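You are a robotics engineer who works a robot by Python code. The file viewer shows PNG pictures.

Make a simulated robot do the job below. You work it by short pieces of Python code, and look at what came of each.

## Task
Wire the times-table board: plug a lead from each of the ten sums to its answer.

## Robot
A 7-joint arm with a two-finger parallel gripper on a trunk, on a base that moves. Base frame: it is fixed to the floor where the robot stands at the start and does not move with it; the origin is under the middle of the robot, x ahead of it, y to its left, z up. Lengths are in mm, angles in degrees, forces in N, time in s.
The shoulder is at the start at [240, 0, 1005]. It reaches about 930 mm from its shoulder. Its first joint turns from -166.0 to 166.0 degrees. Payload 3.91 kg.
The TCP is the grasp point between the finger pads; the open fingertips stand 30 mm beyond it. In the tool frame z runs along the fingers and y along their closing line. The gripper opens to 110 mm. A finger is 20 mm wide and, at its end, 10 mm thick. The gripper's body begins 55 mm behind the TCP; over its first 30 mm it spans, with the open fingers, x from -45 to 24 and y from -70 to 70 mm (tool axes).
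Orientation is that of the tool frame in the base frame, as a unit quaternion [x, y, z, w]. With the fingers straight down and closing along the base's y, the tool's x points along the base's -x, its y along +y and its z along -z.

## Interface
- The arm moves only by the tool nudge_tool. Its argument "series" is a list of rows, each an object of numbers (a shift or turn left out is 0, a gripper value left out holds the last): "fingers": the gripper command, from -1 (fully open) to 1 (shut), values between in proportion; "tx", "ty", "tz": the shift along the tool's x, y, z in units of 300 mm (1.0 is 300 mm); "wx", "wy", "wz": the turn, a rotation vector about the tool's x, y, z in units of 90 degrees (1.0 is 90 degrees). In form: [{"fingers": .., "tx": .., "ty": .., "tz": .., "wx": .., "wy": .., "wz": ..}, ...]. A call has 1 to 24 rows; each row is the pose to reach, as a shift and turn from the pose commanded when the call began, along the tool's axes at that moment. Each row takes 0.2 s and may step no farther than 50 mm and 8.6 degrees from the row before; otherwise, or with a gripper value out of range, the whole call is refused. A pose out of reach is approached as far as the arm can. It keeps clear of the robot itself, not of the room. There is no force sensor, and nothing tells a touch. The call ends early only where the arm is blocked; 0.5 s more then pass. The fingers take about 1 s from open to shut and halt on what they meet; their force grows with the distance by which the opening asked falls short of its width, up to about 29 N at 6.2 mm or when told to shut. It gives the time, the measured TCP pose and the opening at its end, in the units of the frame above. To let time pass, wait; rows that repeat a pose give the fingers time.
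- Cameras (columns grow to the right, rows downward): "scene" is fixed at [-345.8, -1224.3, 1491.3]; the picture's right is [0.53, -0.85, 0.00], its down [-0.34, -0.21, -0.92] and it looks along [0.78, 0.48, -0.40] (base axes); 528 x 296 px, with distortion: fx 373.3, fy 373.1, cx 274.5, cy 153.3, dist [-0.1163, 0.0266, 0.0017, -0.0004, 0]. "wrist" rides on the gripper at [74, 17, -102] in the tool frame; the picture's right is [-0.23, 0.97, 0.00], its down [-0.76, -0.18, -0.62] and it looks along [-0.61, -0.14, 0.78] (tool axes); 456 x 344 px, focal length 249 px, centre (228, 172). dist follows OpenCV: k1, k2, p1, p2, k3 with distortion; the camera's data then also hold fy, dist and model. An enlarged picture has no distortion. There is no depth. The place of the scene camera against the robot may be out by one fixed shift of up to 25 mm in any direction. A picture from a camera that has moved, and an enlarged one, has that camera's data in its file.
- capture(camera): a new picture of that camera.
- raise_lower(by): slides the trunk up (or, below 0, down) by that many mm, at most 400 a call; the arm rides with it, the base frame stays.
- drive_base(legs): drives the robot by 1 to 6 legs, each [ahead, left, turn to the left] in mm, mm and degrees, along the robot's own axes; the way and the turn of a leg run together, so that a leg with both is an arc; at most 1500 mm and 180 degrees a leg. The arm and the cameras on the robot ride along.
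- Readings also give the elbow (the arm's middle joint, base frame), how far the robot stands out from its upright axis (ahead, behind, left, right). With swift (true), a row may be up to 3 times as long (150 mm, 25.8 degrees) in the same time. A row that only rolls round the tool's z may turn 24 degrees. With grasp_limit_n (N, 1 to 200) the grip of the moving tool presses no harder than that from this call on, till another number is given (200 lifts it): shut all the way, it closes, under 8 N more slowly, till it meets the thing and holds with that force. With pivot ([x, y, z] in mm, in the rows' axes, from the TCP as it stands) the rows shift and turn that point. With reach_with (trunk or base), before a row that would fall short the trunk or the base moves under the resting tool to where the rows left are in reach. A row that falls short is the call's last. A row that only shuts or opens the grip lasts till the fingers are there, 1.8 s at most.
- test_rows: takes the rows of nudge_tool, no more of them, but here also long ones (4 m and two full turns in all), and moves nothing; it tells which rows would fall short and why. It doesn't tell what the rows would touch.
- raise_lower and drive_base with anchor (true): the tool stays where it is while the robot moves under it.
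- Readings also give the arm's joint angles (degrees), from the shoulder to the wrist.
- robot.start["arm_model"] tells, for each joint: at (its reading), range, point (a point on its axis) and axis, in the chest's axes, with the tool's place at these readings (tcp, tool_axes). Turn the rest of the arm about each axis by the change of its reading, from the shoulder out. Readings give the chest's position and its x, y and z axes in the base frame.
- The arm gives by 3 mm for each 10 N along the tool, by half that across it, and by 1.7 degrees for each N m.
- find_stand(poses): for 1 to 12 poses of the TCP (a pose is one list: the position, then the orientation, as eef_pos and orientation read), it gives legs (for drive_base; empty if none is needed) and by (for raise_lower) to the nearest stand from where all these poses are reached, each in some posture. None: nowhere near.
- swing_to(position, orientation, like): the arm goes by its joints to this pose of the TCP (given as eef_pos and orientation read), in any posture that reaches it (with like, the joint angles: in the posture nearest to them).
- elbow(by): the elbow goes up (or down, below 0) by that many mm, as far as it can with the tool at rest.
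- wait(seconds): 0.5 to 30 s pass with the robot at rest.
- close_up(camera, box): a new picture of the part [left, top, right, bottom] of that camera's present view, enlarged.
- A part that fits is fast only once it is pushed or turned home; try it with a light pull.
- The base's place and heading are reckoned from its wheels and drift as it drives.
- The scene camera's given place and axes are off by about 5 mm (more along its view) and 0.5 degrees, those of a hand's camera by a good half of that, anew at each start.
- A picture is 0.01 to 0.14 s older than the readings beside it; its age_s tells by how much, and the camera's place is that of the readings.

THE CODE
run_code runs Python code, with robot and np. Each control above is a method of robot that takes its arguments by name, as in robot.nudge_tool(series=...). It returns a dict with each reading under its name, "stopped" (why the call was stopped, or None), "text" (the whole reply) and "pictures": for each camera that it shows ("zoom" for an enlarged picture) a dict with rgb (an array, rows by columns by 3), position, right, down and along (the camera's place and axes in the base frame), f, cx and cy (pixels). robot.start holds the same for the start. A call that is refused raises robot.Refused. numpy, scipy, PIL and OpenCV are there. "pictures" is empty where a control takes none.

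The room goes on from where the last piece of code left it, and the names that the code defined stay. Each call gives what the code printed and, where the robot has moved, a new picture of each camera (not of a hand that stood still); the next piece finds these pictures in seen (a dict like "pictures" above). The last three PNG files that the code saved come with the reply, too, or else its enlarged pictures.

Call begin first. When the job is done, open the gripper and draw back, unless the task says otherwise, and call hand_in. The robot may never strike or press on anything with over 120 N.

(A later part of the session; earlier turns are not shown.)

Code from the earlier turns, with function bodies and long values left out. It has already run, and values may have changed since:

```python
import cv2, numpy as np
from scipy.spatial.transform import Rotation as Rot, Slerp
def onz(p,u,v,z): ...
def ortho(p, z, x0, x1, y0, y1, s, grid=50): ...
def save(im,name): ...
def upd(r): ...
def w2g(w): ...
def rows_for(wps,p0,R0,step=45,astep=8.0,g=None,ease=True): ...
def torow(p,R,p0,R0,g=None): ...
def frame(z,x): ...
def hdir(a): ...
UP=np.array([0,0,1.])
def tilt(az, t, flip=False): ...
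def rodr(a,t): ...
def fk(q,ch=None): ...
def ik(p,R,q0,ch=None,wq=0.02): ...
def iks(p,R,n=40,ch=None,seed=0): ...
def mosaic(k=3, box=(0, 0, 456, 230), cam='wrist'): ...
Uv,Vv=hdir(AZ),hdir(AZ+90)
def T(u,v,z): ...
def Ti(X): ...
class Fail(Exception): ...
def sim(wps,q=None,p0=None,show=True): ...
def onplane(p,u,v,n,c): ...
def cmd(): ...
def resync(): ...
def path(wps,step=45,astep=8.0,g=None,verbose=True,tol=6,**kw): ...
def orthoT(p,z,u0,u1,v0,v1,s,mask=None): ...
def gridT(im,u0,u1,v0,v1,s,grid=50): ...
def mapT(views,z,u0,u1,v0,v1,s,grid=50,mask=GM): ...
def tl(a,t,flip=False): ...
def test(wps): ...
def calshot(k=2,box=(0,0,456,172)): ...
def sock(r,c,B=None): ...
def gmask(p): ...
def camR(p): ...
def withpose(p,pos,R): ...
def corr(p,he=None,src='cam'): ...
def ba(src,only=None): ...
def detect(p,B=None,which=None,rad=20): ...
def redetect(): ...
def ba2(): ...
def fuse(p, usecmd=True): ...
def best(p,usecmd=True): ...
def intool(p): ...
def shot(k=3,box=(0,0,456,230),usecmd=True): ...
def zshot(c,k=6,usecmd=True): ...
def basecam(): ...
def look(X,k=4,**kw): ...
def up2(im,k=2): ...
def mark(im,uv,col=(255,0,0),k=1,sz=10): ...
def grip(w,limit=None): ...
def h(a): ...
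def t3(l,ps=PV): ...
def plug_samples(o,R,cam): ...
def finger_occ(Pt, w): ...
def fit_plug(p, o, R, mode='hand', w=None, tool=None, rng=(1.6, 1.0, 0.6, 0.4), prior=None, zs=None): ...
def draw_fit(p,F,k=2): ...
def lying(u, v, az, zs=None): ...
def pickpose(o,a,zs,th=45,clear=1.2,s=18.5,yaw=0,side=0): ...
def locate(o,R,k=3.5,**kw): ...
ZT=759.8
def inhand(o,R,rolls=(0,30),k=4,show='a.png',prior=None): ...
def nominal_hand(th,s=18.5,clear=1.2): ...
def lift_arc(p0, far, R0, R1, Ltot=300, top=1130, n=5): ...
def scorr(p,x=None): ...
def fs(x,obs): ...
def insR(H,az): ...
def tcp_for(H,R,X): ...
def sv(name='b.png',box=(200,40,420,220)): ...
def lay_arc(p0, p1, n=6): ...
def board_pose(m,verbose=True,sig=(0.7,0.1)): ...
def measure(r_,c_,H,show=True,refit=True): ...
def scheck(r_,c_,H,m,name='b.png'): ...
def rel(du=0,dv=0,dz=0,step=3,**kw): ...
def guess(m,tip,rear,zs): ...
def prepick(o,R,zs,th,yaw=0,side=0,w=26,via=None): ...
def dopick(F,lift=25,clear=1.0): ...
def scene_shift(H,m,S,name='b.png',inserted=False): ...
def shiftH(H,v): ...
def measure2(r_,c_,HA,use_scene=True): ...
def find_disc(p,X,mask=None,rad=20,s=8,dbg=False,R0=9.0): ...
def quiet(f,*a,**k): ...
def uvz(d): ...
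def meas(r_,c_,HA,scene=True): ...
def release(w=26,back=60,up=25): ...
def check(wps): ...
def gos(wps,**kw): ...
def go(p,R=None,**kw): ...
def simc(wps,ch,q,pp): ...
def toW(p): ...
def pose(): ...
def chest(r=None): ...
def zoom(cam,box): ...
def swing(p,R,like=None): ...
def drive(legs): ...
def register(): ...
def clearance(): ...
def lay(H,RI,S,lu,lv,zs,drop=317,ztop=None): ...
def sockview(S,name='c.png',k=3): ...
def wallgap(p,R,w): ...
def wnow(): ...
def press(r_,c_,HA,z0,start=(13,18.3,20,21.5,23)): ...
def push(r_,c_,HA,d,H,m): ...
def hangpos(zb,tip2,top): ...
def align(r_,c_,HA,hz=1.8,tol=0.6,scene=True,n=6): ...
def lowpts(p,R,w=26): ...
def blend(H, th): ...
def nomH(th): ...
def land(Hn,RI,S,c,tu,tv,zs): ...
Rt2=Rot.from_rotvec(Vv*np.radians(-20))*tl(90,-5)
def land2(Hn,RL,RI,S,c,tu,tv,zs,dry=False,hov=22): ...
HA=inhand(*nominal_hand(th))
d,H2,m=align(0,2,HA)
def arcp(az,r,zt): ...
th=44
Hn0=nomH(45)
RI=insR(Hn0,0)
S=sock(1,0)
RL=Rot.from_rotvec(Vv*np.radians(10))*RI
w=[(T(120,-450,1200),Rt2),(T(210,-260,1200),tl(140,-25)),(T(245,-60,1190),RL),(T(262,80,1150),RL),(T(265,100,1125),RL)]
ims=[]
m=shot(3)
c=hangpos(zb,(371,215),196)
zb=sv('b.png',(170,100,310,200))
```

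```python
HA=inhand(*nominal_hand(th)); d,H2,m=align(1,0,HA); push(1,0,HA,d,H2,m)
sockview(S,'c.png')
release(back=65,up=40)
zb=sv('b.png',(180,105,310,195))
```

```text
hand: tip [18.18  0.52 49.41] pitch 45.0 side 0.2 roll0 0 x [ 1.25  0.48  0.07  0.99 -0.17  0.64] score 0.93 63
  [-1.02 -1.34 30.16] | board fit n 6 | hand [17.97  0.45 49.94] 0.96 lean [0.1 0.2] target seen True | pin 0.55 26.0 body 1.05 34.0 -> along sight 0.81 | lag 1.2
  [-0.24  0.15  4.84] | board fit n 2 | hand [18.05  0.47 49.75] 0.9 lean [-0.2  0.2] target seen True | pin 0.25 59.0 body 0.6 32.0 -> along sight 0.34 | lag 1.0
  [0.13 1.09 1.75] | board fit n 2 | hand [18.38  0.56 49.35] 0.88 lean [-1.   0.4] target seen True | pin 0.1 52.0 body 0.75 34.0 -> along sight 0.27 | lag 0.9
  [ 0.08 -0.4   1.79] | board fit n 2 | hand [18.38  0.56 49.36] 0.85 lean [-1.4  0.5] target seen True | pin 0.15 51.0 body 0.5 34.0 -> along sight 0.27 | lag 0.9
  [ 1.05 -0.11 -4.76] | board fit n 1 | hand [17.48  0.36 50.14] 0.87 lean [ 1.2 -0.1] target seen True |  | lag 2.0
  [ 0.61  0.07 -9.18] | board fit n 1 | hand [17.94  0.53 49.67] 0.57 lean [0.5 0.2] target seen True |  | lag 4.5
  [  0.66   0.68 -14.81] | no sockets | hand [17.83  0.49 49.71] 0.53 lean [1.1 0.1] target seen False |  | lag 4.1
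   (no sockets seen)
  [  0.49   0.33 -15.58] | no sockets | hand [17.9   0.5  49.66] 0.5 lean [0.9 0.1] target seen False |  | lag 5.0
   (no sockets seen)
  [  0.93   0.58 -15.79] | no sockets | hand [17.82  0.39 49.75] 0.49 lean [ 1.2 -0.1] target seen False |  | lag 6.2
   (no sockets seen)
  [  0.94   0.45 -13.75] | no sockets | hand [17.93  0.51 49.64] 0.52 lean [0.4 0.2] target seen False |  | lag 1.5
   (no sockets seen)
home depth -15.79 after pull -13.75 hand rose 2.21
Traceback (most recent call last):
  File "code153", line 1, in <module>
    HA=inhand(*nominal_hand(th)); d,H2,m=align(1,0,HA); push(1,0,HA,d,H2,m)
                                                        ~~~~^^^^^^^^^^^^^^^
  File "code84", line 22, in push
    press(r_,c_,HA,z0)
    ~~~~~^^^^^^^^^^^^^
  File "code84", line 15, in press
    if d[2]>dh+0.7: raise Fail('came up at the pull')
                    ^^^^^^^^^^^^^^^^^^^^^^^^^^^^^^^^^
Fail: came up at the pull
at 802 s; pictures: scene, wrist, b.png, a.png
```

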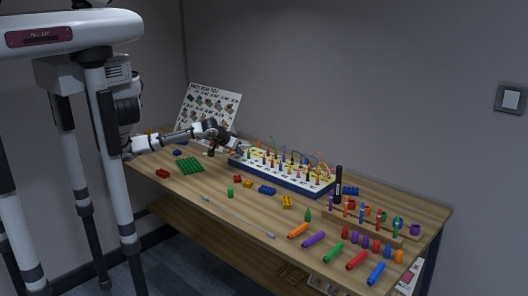

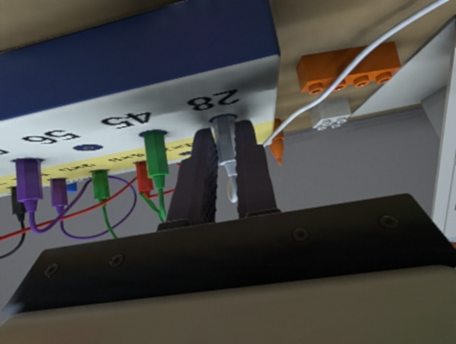

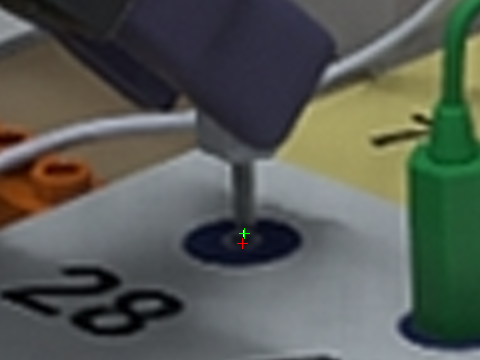

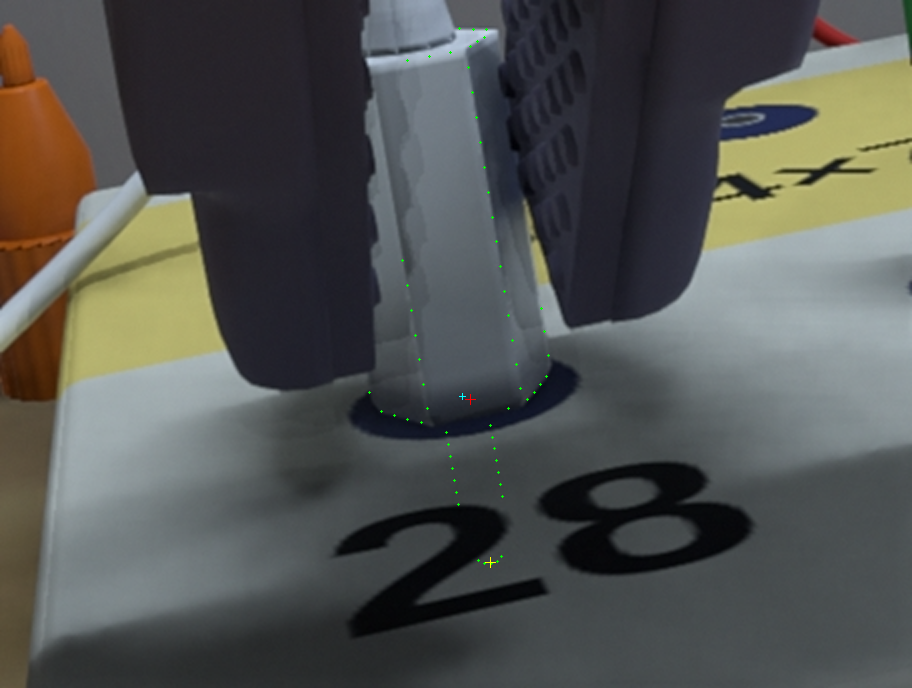

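```python
p=cmd()[0].copy();zc=p[2]   # = z0-14.5
def snap():
    z=zshot((215,110),4);return z
def shift(a,b,box):
    x0,y0,x1,y1=box;A=cv2.cvtColor(a['rgb'],cv2.COLOR_RGB2GRAY).astype(np.float32);B=cv2.cvtColor(b['rgb'],cv2.COLOR_RGB2GRAY).astype(np.float32)
    t=A[y0:y1,x0:x1];r=cv2.matchTemplate(B,t,cv2.TM_CCOEFF_NORMED);_,mx,_,loc=cv2.minMaxLoc(r);return loc[0]-x0,loc[1]-y0,round(mx,2)
z_a=snap();print('now',pose()[0][2]-zc)
go(np.r_[p[:2],zc-7],step=2,verbose=False,tol=14);z_b=snap();print('push',pose()[0][2]-zc)
go(np.r_[p[:2],zc+1.8],step=2,verbose=False,tol=14);z_c=snap();print('pull',pose()[0][2]-zc)
go(np.r_[p[:2],zc-4],step=2,verbose=False,tol=14);z_d=snap();print('push',pose()[0][2]-zc)
go(np.r_[p[:2],zc-0.5],step=2,verbose=False,tol=14)
box=(100,60,300,130)
for n,z in (('start',z_a),('pull',z_c),('push2',z_d)): print(n,shift(z_b,z,box),'px; mm/px',round(155/z['f'],3))
save(np.concatenate([z_b['rgb'][::-1,::-1],z_c['rgb'][::-1,::-1]],1),'c.png')
```

```text
now 1.2614843018621968
push 1.0614843018621514
pull 1.4614843018621286
push 1.2614843018621968
start (-1, -2, 0.99) px; mm/px 0.155
pull (-1, -4, 0.99) px; mm/px 0.155
push2 (-1, -2, 0.99) px; mm/px 0.155
at 805 s; pictures: scene, wrist, c.png
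```

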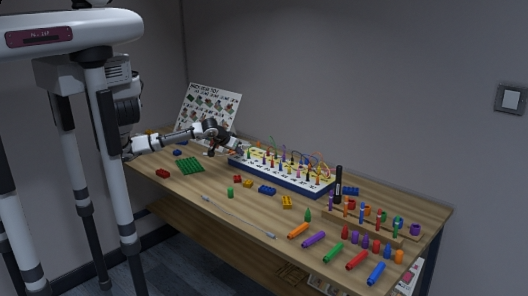

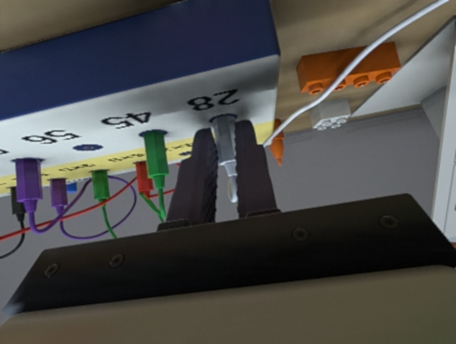

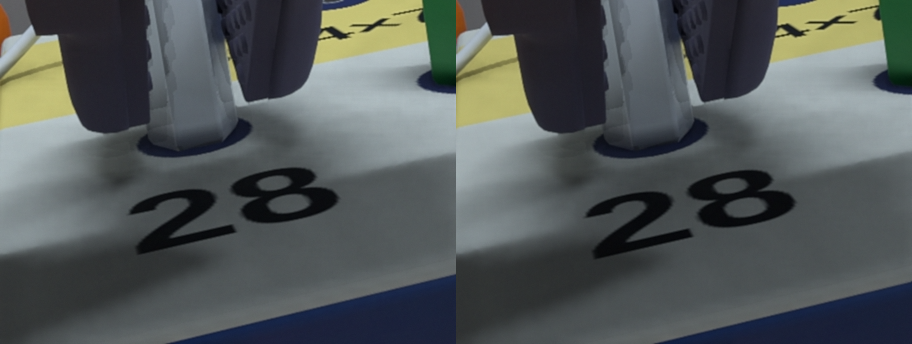

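```python
go(np.r_[p[:2],zc+2.9],step=2,verbose=False,tol=14);z_c=snap();print('pull',round(pose()[0][2]-zc,2),shift(z_b,z_c,box))
go(np.r_[p[:2],zc-6],step=2,verbose=False,tol=14);z_d=snap();print('push',round(pose()[0][2]-zc,2),shift(z_b,z_d,box))
go(np.r_[p[:2],zc+0.3],step=2,verbose=False,tol=14)
release(back=65,up=40)
zb=sv('b.png',(180,105,310,195))
```

```text
pull 1.66 (0, -6, 0.98)
push 1.46 (0, -1, 1.0)
width 25.9
at 811 s; pictures: scene, wrist, b.png
```

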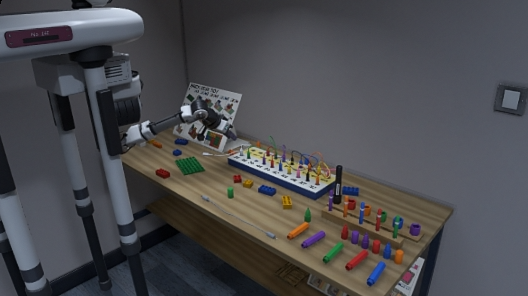

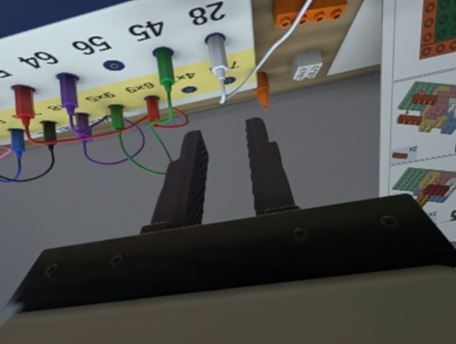

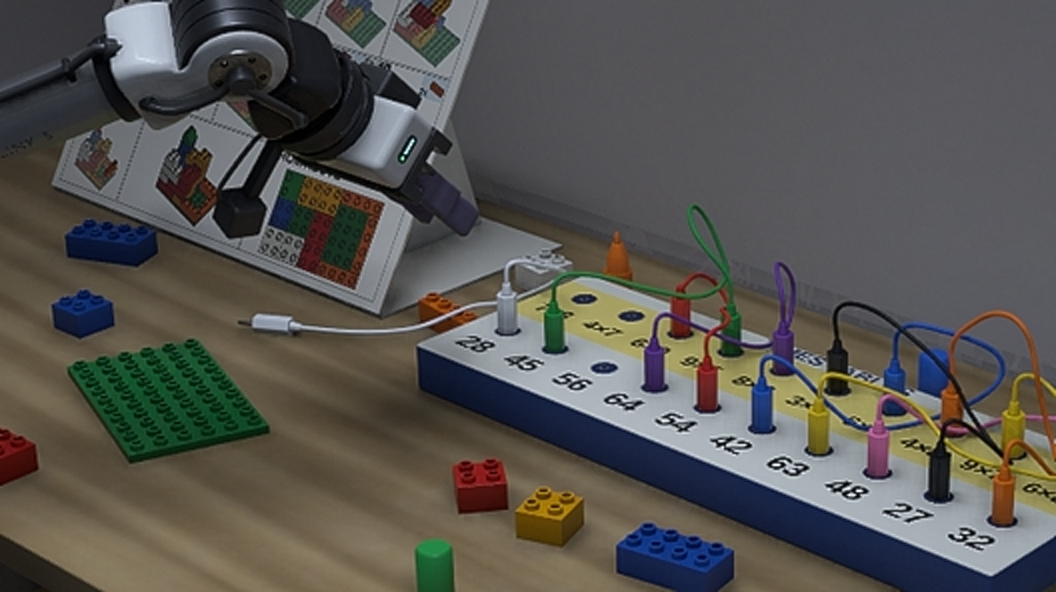

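```python
a=Ti(onz(zb,*h((238,322)),ZT+6));b=Ti(onz(zb,*h((300,327)),ZT+6));az=np.degrees(np.arctan2(a[1]-b[1],a[0]-b[0]));print(a,b,az)
p0,R0=cmd()
w=[(p0+UP*50,R0),(T(300,-50,990),tl(140,0)),(T(332,40,905),tl(108,40))]
sim(w[:2]);sim(w);gos(w,step=24);clearance()
m=shot(3);save(m['rgb'],'c.png')
```

```text
[299.02  95.84 765.8 ] [322.9   54.07 765.8 ] 119.76400401575854
sim err 0.0 margin 10 [ -63.   80.   76.  102.  -83. -105.    4.] elbow [  -2.  127. 1104.]
sim err 0.0 margin 5 [ -50.   88.  102.   85.  -64. -109.   39.] elbow [  62.   82. 1141.]
at [333.32  39.57 908.  ] err [ 1.23 -0.63  3.  ] [0.13 0.33 0.08] w 25.9 q [ -48.   94.  110.   84.  -73. -103.   37.]
axis clearance: marker 588 card 133 wall 225 elbow [  71.   73. 1177.]
at 815 s; pictures: scene, wrist, c.png
```

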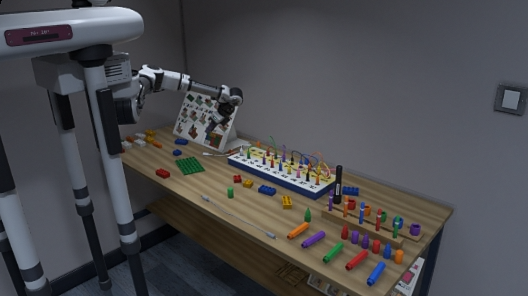

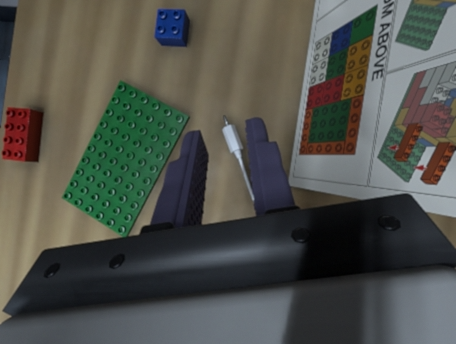

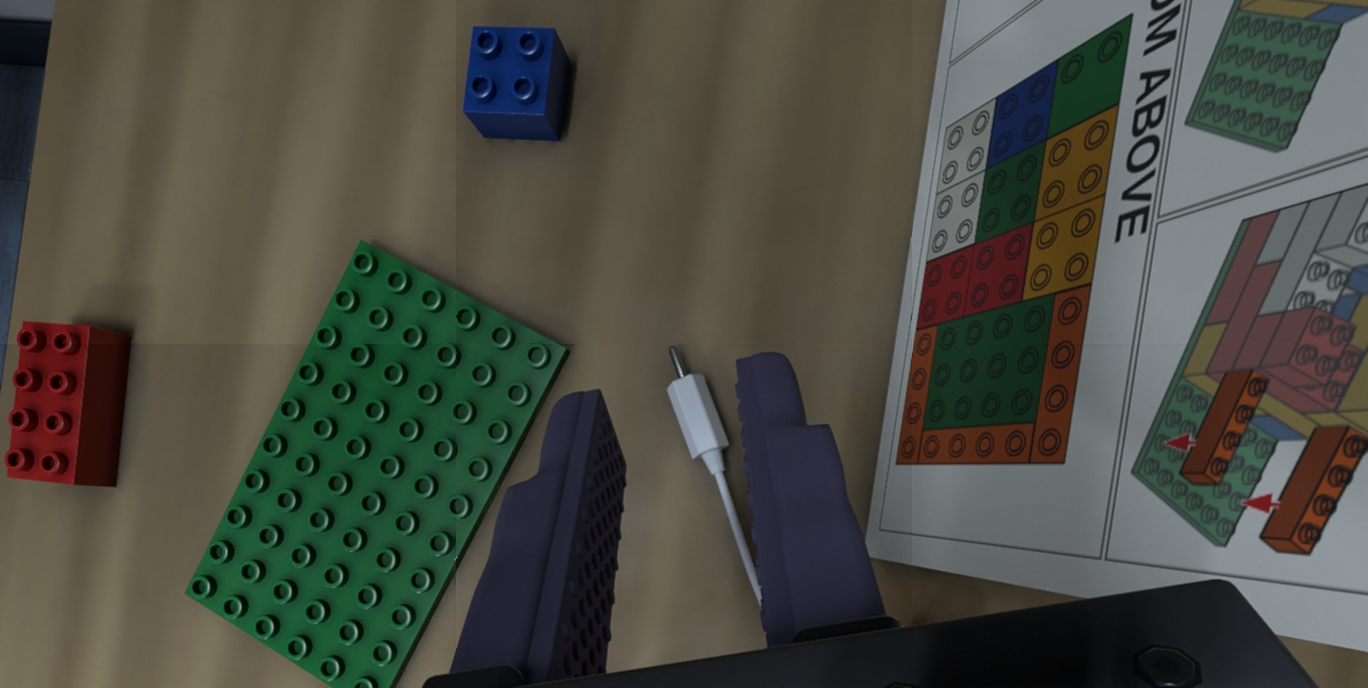

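```python
th=46
o,R=guess(m,(672,346),(717,472),ZT)
pp,RR=pickpose(o,R.apply([0,0,1]),ZT,th,yaw=-12);lowpts(pp,RR);sim([(pp+UP*55,RR),(pp,RR)])
pts=np.array([[x,y,z] for x in(-45,24) for y in(-70,70) for z in(-55,-85)]);q=Ti(pp+RR.apply(pts))
print('card gap (u) of the full-width box corners',[(round(378+0.65*(z-760)-u),round(v)) for u,v,z in q])
F=prepick(o,R,ZT,th,yaw=-12,w=26);clearance()
zb=sv('b.png',(170,90,300,190))
```

```text
guess [300.84  96.83 766.04] 117.5 len 49.1
low body/box/finger points (u,v,z): [[279.0, -15.0, 811.0], [390.0, 16.0, 811.0], [323.0, -22.0, 798.0], [356.0, -13.0, 798.0], [295.0, 41.0, 780.0], [348.0, 56.0, 780.0], [270.0, 15.0, 843.0], [382.0, 46.0, 843.0]]
sim err 0.0 margin 13 [-45.  85. 120.  79. -63. -97.  34.] elbow [  82.   56. 1113.]
card gap (u) of the full-width box corners [(129, -33), (137, -54), (-6, 4), (2, -17), (174, 13), (182, -8), (39, 50), (47, 29)]
plug tip [300.35  96.23 766.16] az 118.3 x [-0.38 -0.45  0.12  0.02  0.    0.84] score 0.87 99
axis clearance: marker 569 card 91 wall 242 elbow [  78.   62. 1127.]
at 817 s; pictures: scene, wrist, a.png, b.png
```

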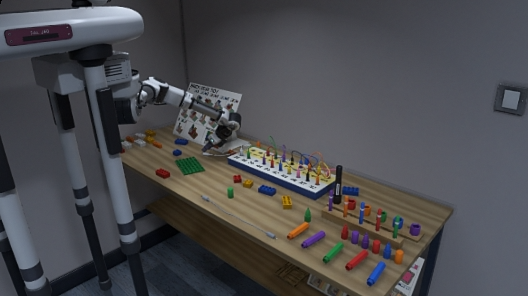

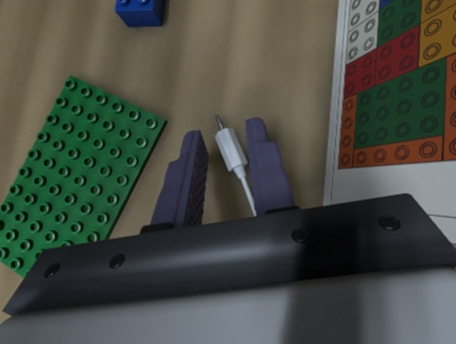

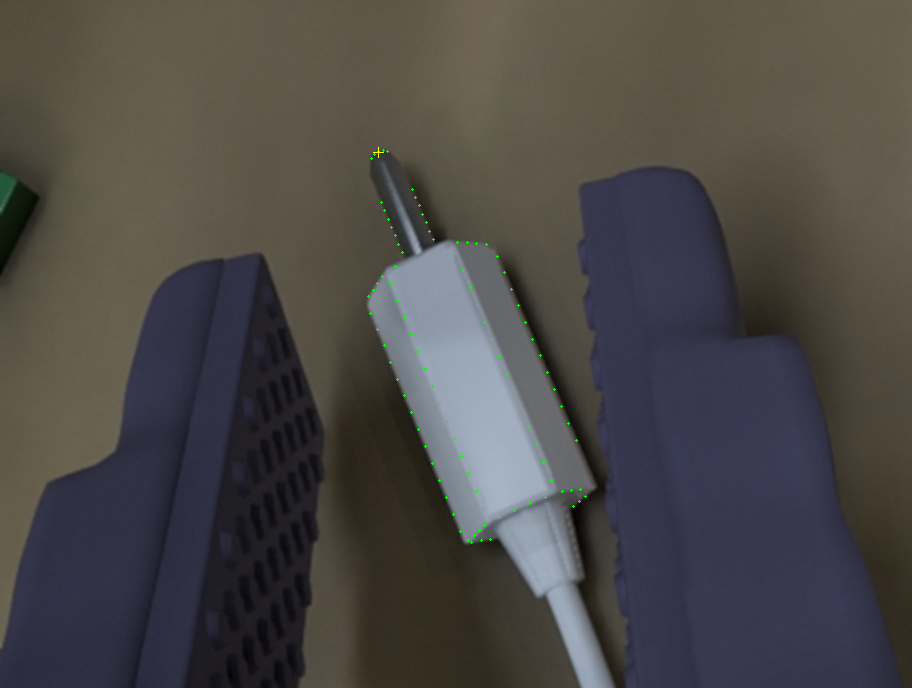

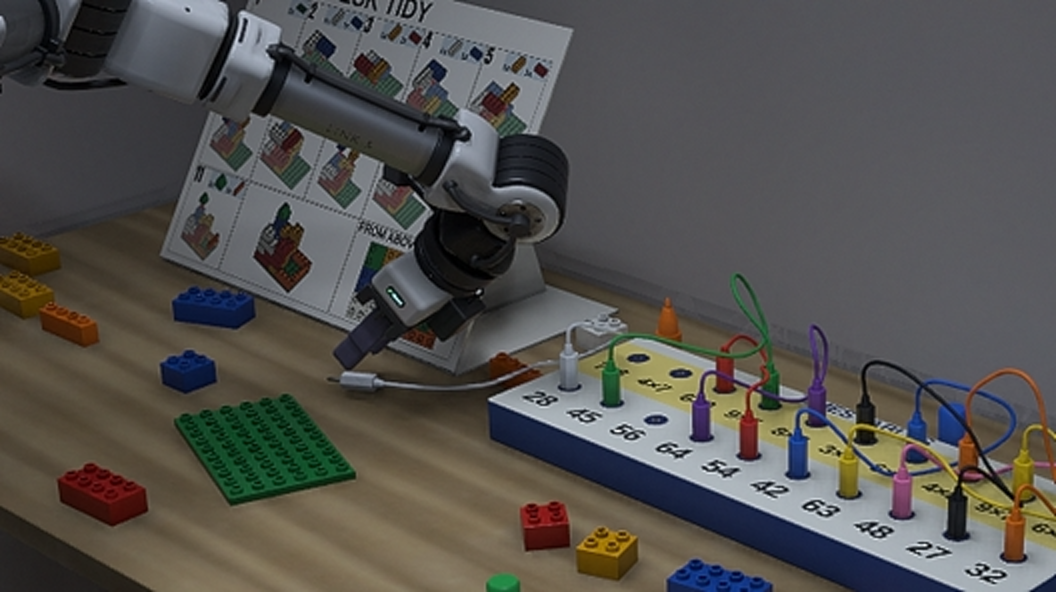

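```python
assert F['score']>0.6
H=dopick(F)
S=sock(0,1);RI=insR(blend(H,th),-70)
p0,R0=cmd();sl=Slerp([0,1],Rot.concatenate([R0,RI]))
pe=tcp_for(H,RI,S+UP*22);print(Ti(pe))
w=[(T(312,35,890),R0),(T(320,-10,960),sl(0.2)),(T(365,-80,1000),sl(0.6)),(T(430,-135,990),RI),(pe+UP*70,RI)]
for i in range(1,len(w)+1): sim(w[:i])
q,_,_=sim(w+[(pe-UP*40,RI)]);print(Ti(fk(q)[2]).round())
print(check(w+[(pe-UP*40,RI)]))
ph=pe-UP*36;print('cam',Ti(ph+RI.apply([74,17,-102])).round(),'body',Ti(ph+RI.apply([[24,58,-55],[24,-58,-55],[24,58,-85],[24,-58,-85]])).round())
```

```text
plug tip [300.01  96.08 766.33] az 118.3 x [-0.38 -0.1   0.23 -0.26 -0.01 -0.09] score 0.92 103
corner above surface 1.36 tip in tool [16.25 -8.18 50.22]
width 13.1
at [320.41  53.32 813.7 ] err [ 0.22 -0.58  0.77] [-0.03  0.04 -0.2 ] w 13.1 q [-45.  87. 119.  80. -64. -99.  34.]
hand: tip [17.18  1.19 52.04] pitch 45.3 side 1.7 roll0 0 x [ 0.55  0.76  2.18 -1.27 -1.74 -0.17] score 0.91 62
[ 437.5  -141.15  866.55]
sim err 0.0 margin 10 [ -48.   94.  114.   89.  -69. -105.   33.] elbow [  72.   71. 1175.]
sim err 0.0 margin 10 [ -53.   96.  100.   94.  -80. -103.   35.] elbow [  48.   92. 1201.]
sim err 0.0 margin 10 [-57.  88.  83.  90. -93. -91.  39.] elbow [  33.  107. 1159.]
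sim err 0.0 margin 10 [ -54.   72.   72.   79. -103.  -75.   51.] elbow [  38.   84. 1066.]
sim err 0.0 margin 10 [ -52.   68.   74.   76. -101.  -72.   55.] elbow [  39.   72. 1043.]
sim err 0.0 margin 10 [-51.  61.  78.  68. -98. -67.  65.] elbow [ 33.  49. 996.]
[[-191. -178. 1267.]
 [-191. -178. 1167.]
 [-132. -104. 1114.]
 [  33.   49.  996.]
 [ 152.   52.  976.]
 [ 390.   -6.  973.]
 [ 406.  -52.  923.]]
True
cam [411. -18. 851.] body [[ 473.  -69.  852.]
 [ 364. -109.  854.]
 [ 466.  -49.  874.]
 [ 357.  -89.  875.]]
at 820 s; pictures: scene, wrist, a.png
```

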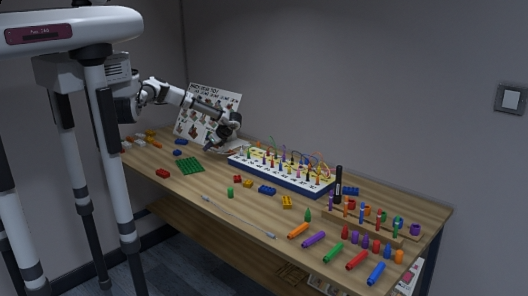

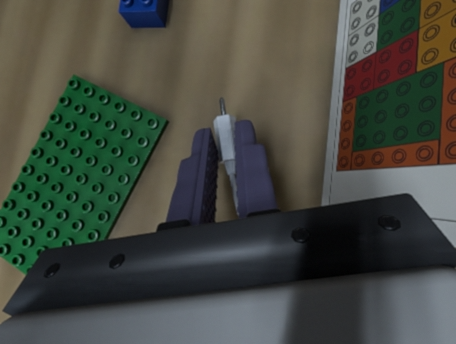

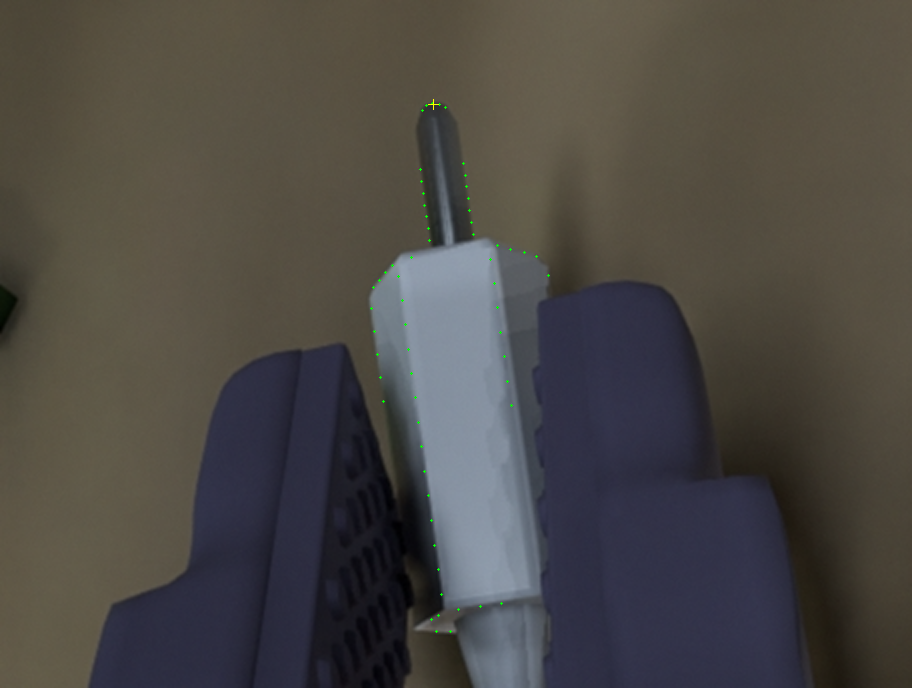

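```python
gos(w,step=20);clearance()
zb=sv('b.png',(205,95,315,185))
m=shot(2,(0,0,456,344));save(m['rgb'][::-1,::-1],'c.png')
```

```text
at [ 436.37 -140.95  937.4 ] err [-1.09  0.38  0.85] [-0.05 -0.17 -0.1 ] w 13.1 q [ -53.   70.   76.   76. -103.  -71.   55.]
axis clearance: marker 561 card 145 wall 176 elbow [  39.   78. 1045.]
at 825 s; pictures: scene, wrist, b.png, c.png
```

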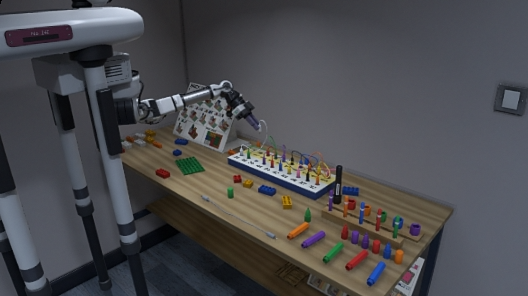

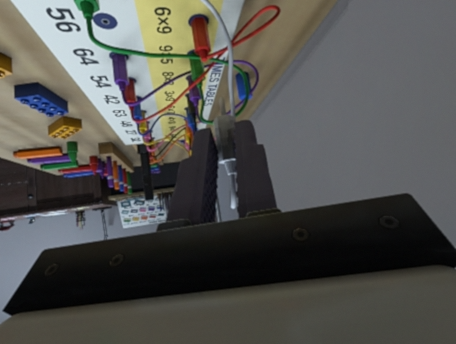

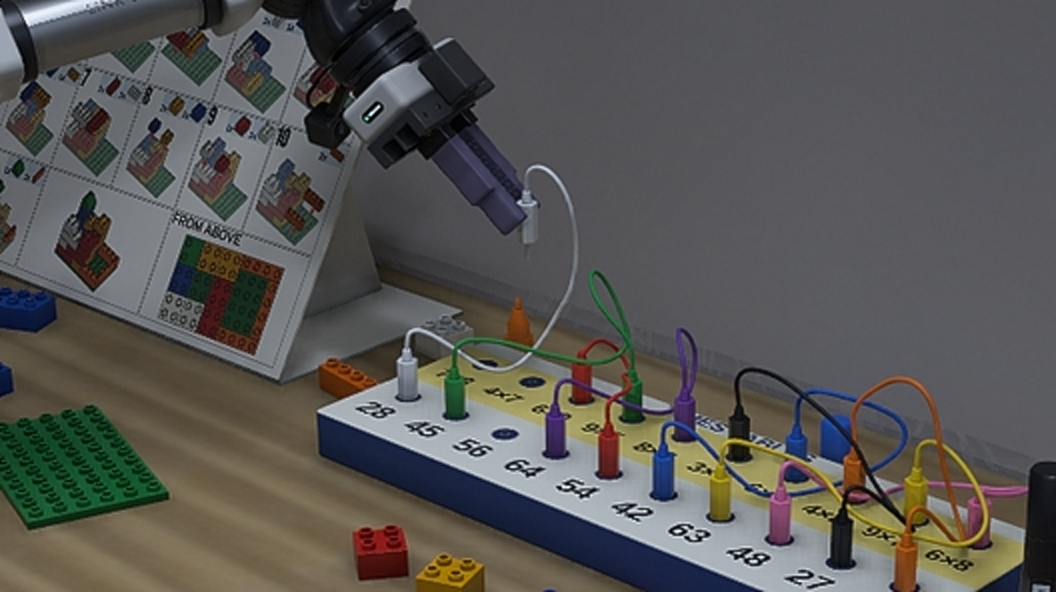

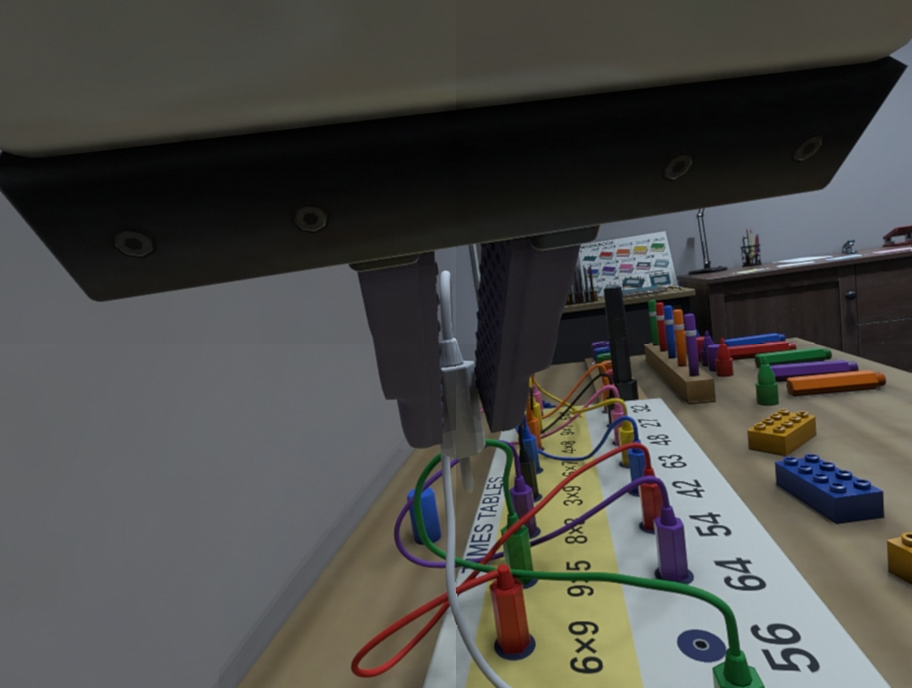

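```python
Hb=blend(H,th);RI=insR(Hb,-52)
pe=tcp_for(H,RI,S+UP*22)
p1=pe+UP*70+Uv*30+Vv*10;p2=pe+UP*22+Uv*36+Vv*12
for p_ in (p1,p2,pe-UP*36): print('cam',Ti(p_+RI.apply([74,17,-102])).round(),'body',Ti(p_+RI.apply([[24,58,-55],[24,-58,-55],[24,58,-85],[-22,58,-85]])).round().tolist())
q,_,_=sim([(p1,RI),(p2,RI)]);print(Ti(fk(q)[2][3:]).round());sim([(p1,RI),(p2,RI),(pe-UP*40,RI)])
gos([(p1,RI),(p2,RI)],step=10);clearance()
zb=sv('b.png',(225,115,305,180))
m=shot(3);save(m['rgb'][::-1,::-1],'c.png')
```

```text
cam [398. -26. 957.] body [[473.0, -55.0, 958.0], [381.0, -127.0, 960.0], [460.0, -39.0, 980.0], [480.0, -64.0, 1012.0]]
cam [404. -24. 909.] body [[479.0, -53.0, 910.0], [387.0, -125.0, 912.0], [466.0, -37.0, 932.0], [486.0, -62.0, 964.0]]
cam [368. -36. 851.] body [[443.0, -65.0, 852.0], [351.0, -137.0, 854.0], [430.0, -49.0, 874.0], [450.0, -74.0, 906.0]]
sim err 0.0 margin 48 [-54.  67.  80.  78. -92. -57.  39.] elbow [  31.   75. 1024.]
[[  31.   75. 1024.]
 [ 151.   65. 1017.]
 [ 380.  -19. 1035.]
 [ 410.  -58.  985.]]
sim err 0.0 margin 48 [-59.  61.  86.  83. -87. -53.  38.] elbow [ -1.  78. 987.]
at [ 467.61 -132.37  888.6 ] err [0.74 0.52 0.05] [ 0.11  0.08 -0.19] w 13.1 q [-54.  67.  80.  78. -92. -57.  39.]
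axis clearance: marker 565 card 123 wall 156 elbow [  31.   74. 1026.]
at 827 s; pictures: scene, wrist, b.png, c.png
```

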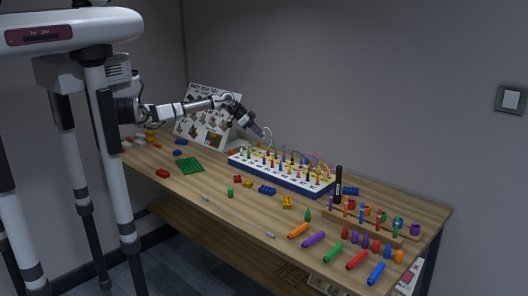

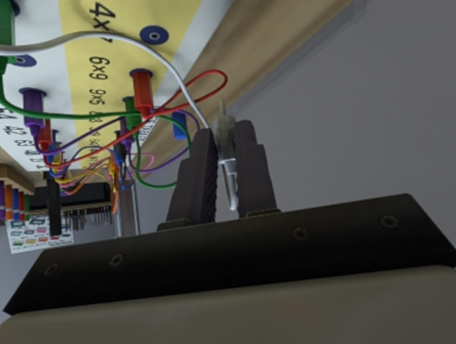

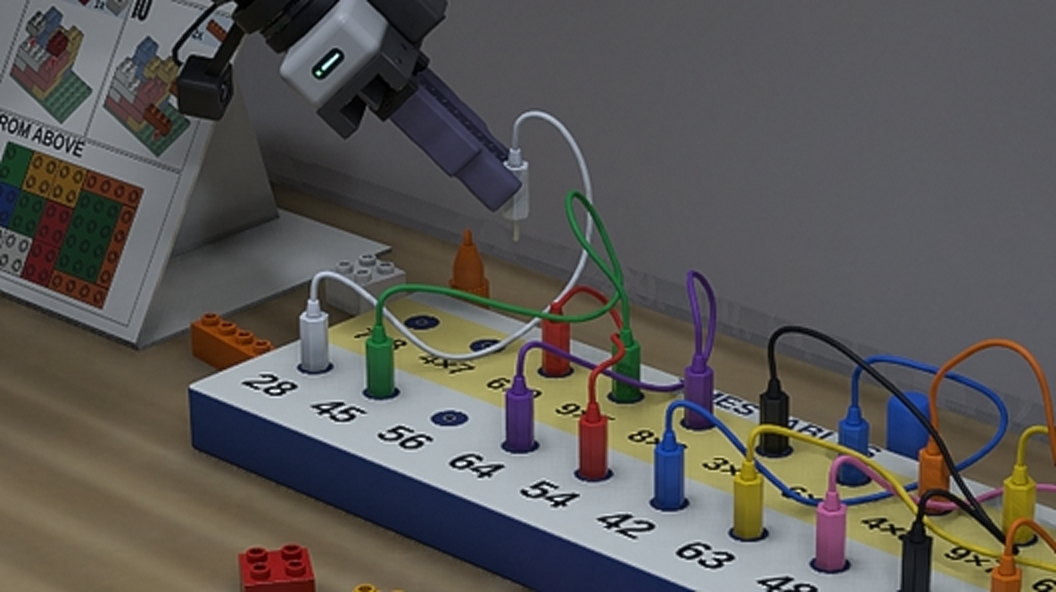

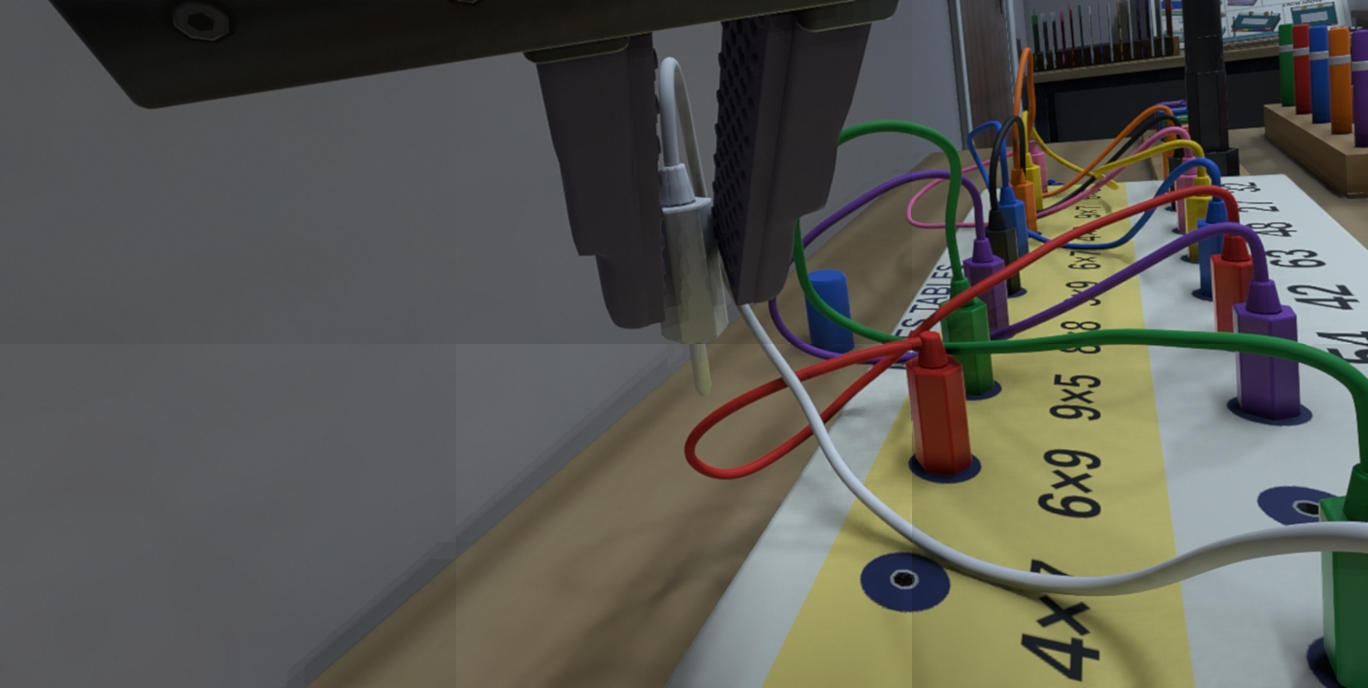

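```python
gos([(pe+UP*2+Uv*18+Vv*8,RI),(pe-UP*6,RI)],step=7);clearance()
zb=sv('b.png',(225,115,305,180));sockview(S)
```

```text
at [ 432.68 -145.79  861.6 ] err [ 1.57 -1.05  1.05] [ 0.15 -0.06 -0.13] w 13.1 q [-59.  64.  85.  86. -88. -55.  35.]
axis clearance: marker 546 card 142 wall 191 elbow [   3.   85. 1005.]
at 829 s; pictures: scene, wrist, b.png, c.png
```

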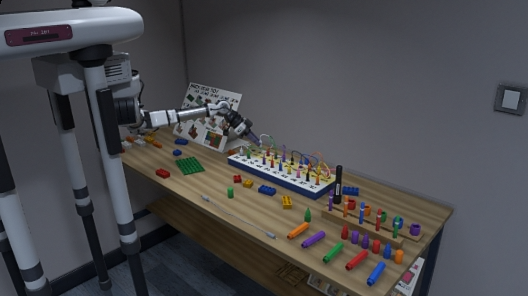

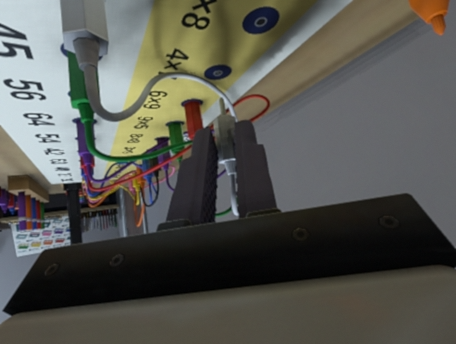

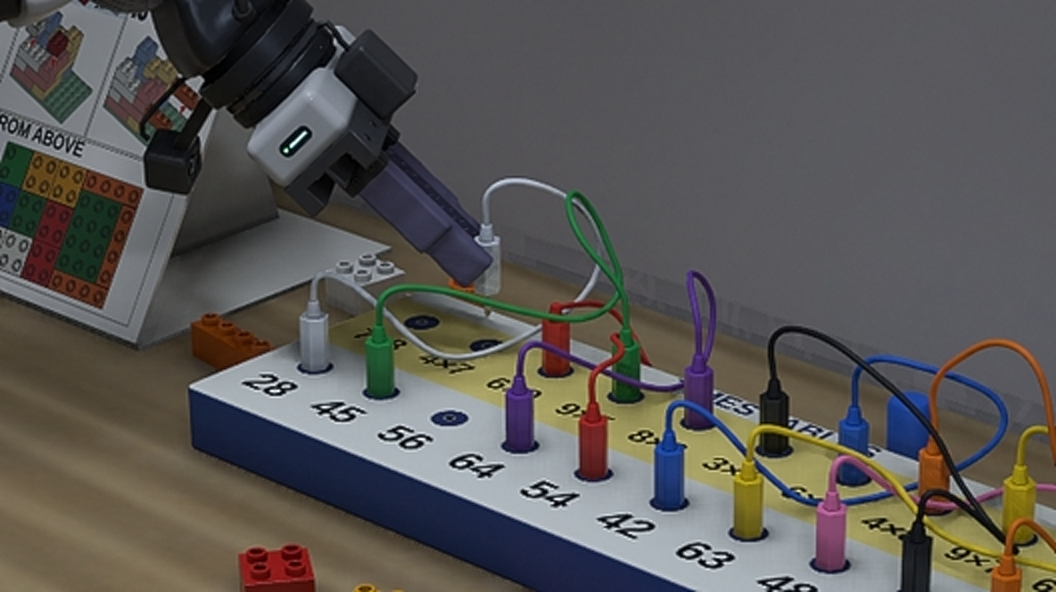

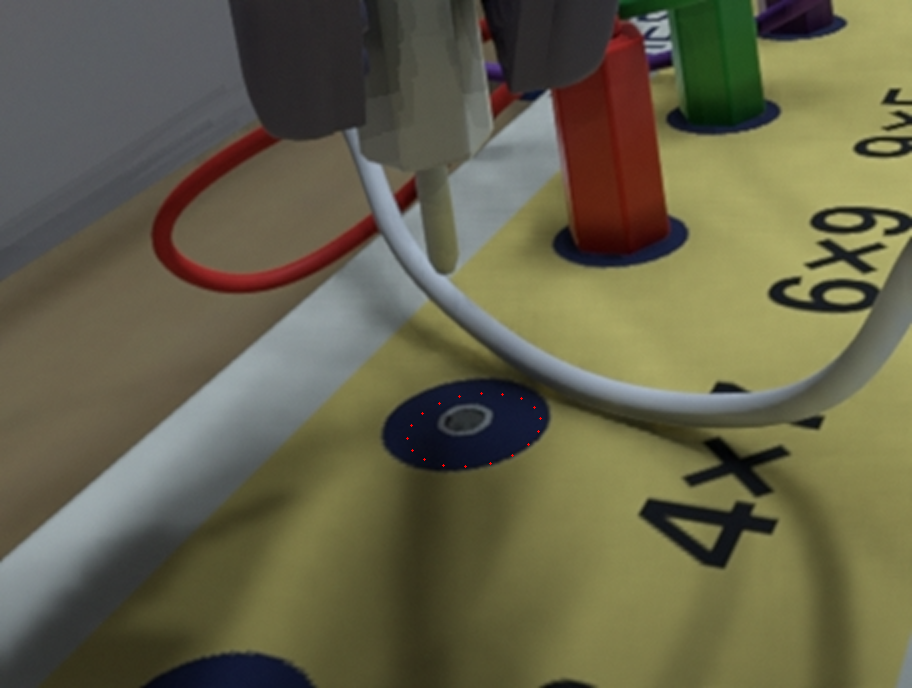

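```python
HA=inhand(*nominal_hand(th)); d,H2,m=align(0,1,HA)
sockview(S,'c.png')
```

```text
hand: tip [17.45  1.11 51.69] pitch 45.4 side 1.7 roll0 0 x [ 0.8   0.68  1.85 -1.43 -1.7   2.12] score 0.9 61
  [-0.11 -0.38 16.86] | board fit n 3 | hand [17.59  1.17 51.34] 0.85 lean [0.2 1.6] target seen True | pin -0.55 18.0 body -0.35 38.0 -> along sight -0.39 | lag 0.7
  [ 0.21 -0.11  5.2 ] | board fit n 2 | hand [17.42  1.07 51.71] 0.81 lean [0.  1.1] target seen True | pin 0.15 27.0 body -0.05 34.0 -> along sight -0.06 | lag 1.0
  [-1.31  0.05  1.35] | board fit n 2 | hand [17.48  1.03 51.51] 0.88 lean [0.1 0.8] target seen True | pin -0.35 18.0 body -0.3 33.0 -> along sight -0.34 | lag 0.5
  [-0.03 -0.16  1.43] | board fit n 2 | hand [17.54  1.06 51.38] 0.85 lean [0.1 0.9] target seen True | pin 3.0 19.0 body -0.35 33.0 -> along sight -0.45 | lag 0.5
at 831 s; pictures: scene, wrist, a.png, b.png, c.png
```

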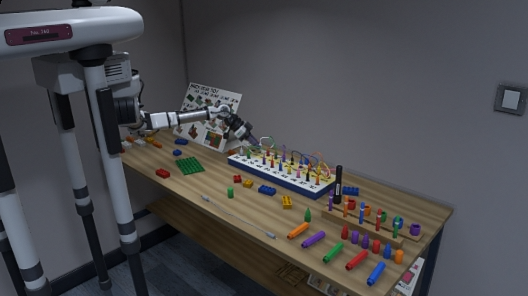

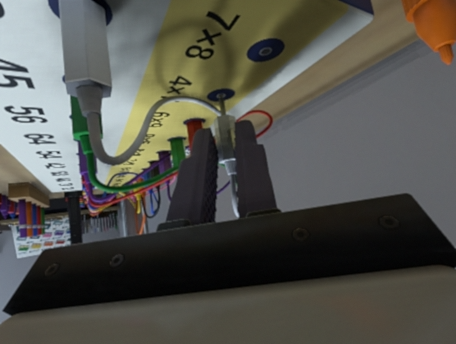

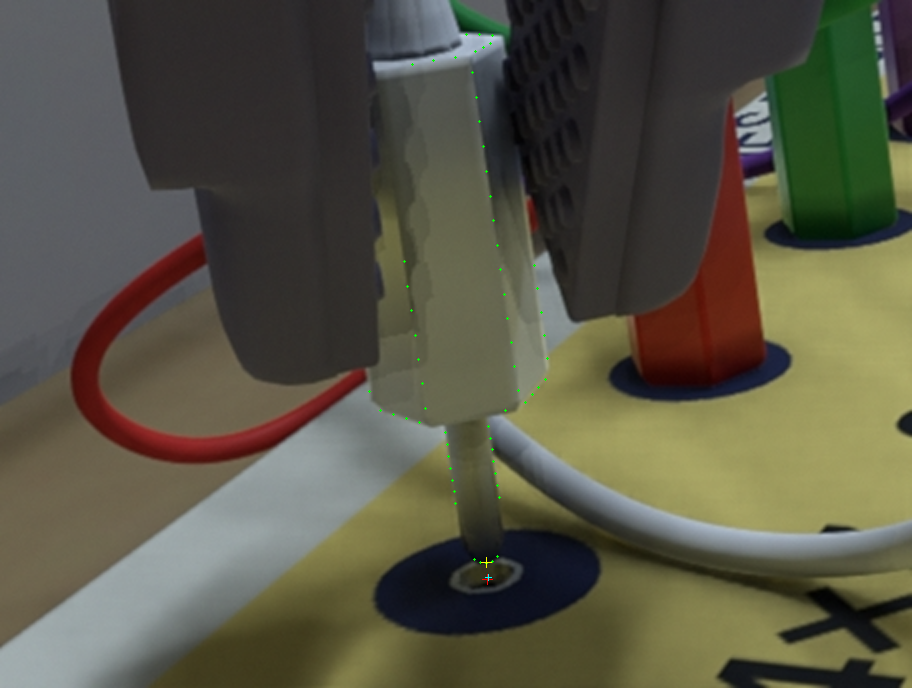

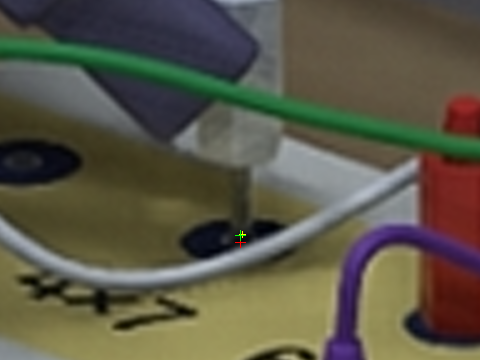

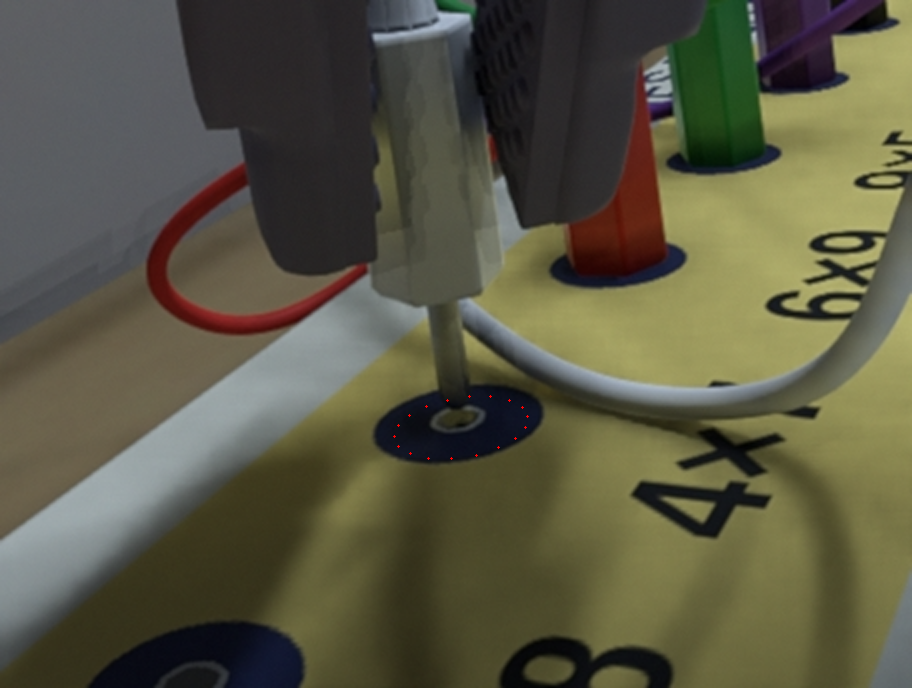

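```python
def press(r_,c_,HA,z0,start=(13,18.3,20,21.5,23)):
    prev=None
    for depth in start:
        p=cmd()[0].copy();p[2]=z0-depth;go(p,step=2,verbose=False,tol=14)
        d,H,m=meas(r_,c_,HA,False);zt=pose()[0][2];print('    cmd depth',depth,'hand depth',round(z0-zt,2))
        if prev is not None and depth>21 and d[2]<-12.6 and prev-zt<0.45: break
        prev=zt
    else:
        raise Fail('not home')
    p=cmd()[0].copy();p[2]=zt+1.8;go(p,step=2,verbose=False,tol=14)
    d,H,m=meas(r_,c_,HA,False);rise=pose()[0][2]-zt
    print('hand rose',round(rise,2),'of 1.8')
    if rise>1.0: raise Fail('came up at the pull')
    p[2]=zt-4;go(p,step=3,verbose=False,tol=14);p[2]=zt-0.8;go(p,step=3,verbose=False,tol=14)
push(0,1,HA,d,H2,m)
sockview(S,'c.png')
release(back=60,up=45);clearance()
zb=sv('b.png',(215,110,325,190))
```

```text
[-0.43  0.79 -3.54] | board fit n 3 | hand [18.02  0.91 51.01] 0.77 lean [-1.1  2.2] target seen True |  | lag 3.0
  [-0.03  0.32 -8.51] | board fit n 3 | hand [17.62  0.76 51.39] 0.69 lean [-0.5  0.8] target seen True |  | lag 5.0
    cmd depth 13 hand depth 7.56
  [  0.21   0.19 -13.4 ] | board fit n 2 | hand [17.42  0.84 51.53] 0.54 lean [ 0.3 -0.1] target seen False |  | lag 5.3
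    cmd depth 18.3 hand depth 12.96
  [  0.19   0.3  -13.79] | board fit n 2 | hand [17.49  0.91 51.49] 0.48 lean [0.4 0.2] target seen False |  | lag 6.6
    cmd depth 20 hand depth 13.26
  [  0.15   0.36 -13.88] | board fit n 2 | hand [17.54  0.89 51.42] 0.48 lean [0.3 0.2] target seen False |  | lag 7.9
    cmd depth 21.5 hand depth 13.36
  [  0.32   0.38 -13.62] | board fit n 2 | hand [17.43  1.01 51.5 ] 0.52 lean [0.1 0.6] target seen False |  | lag -1.5
hand rose 0.4 of 1.8
width 26.1
axis clearance: marker 578 card 149 wall 215 elbow [ -22.  115. 1032.]
at 840 s; pictures: scene, wrist, a.png, c.png, b.png
```

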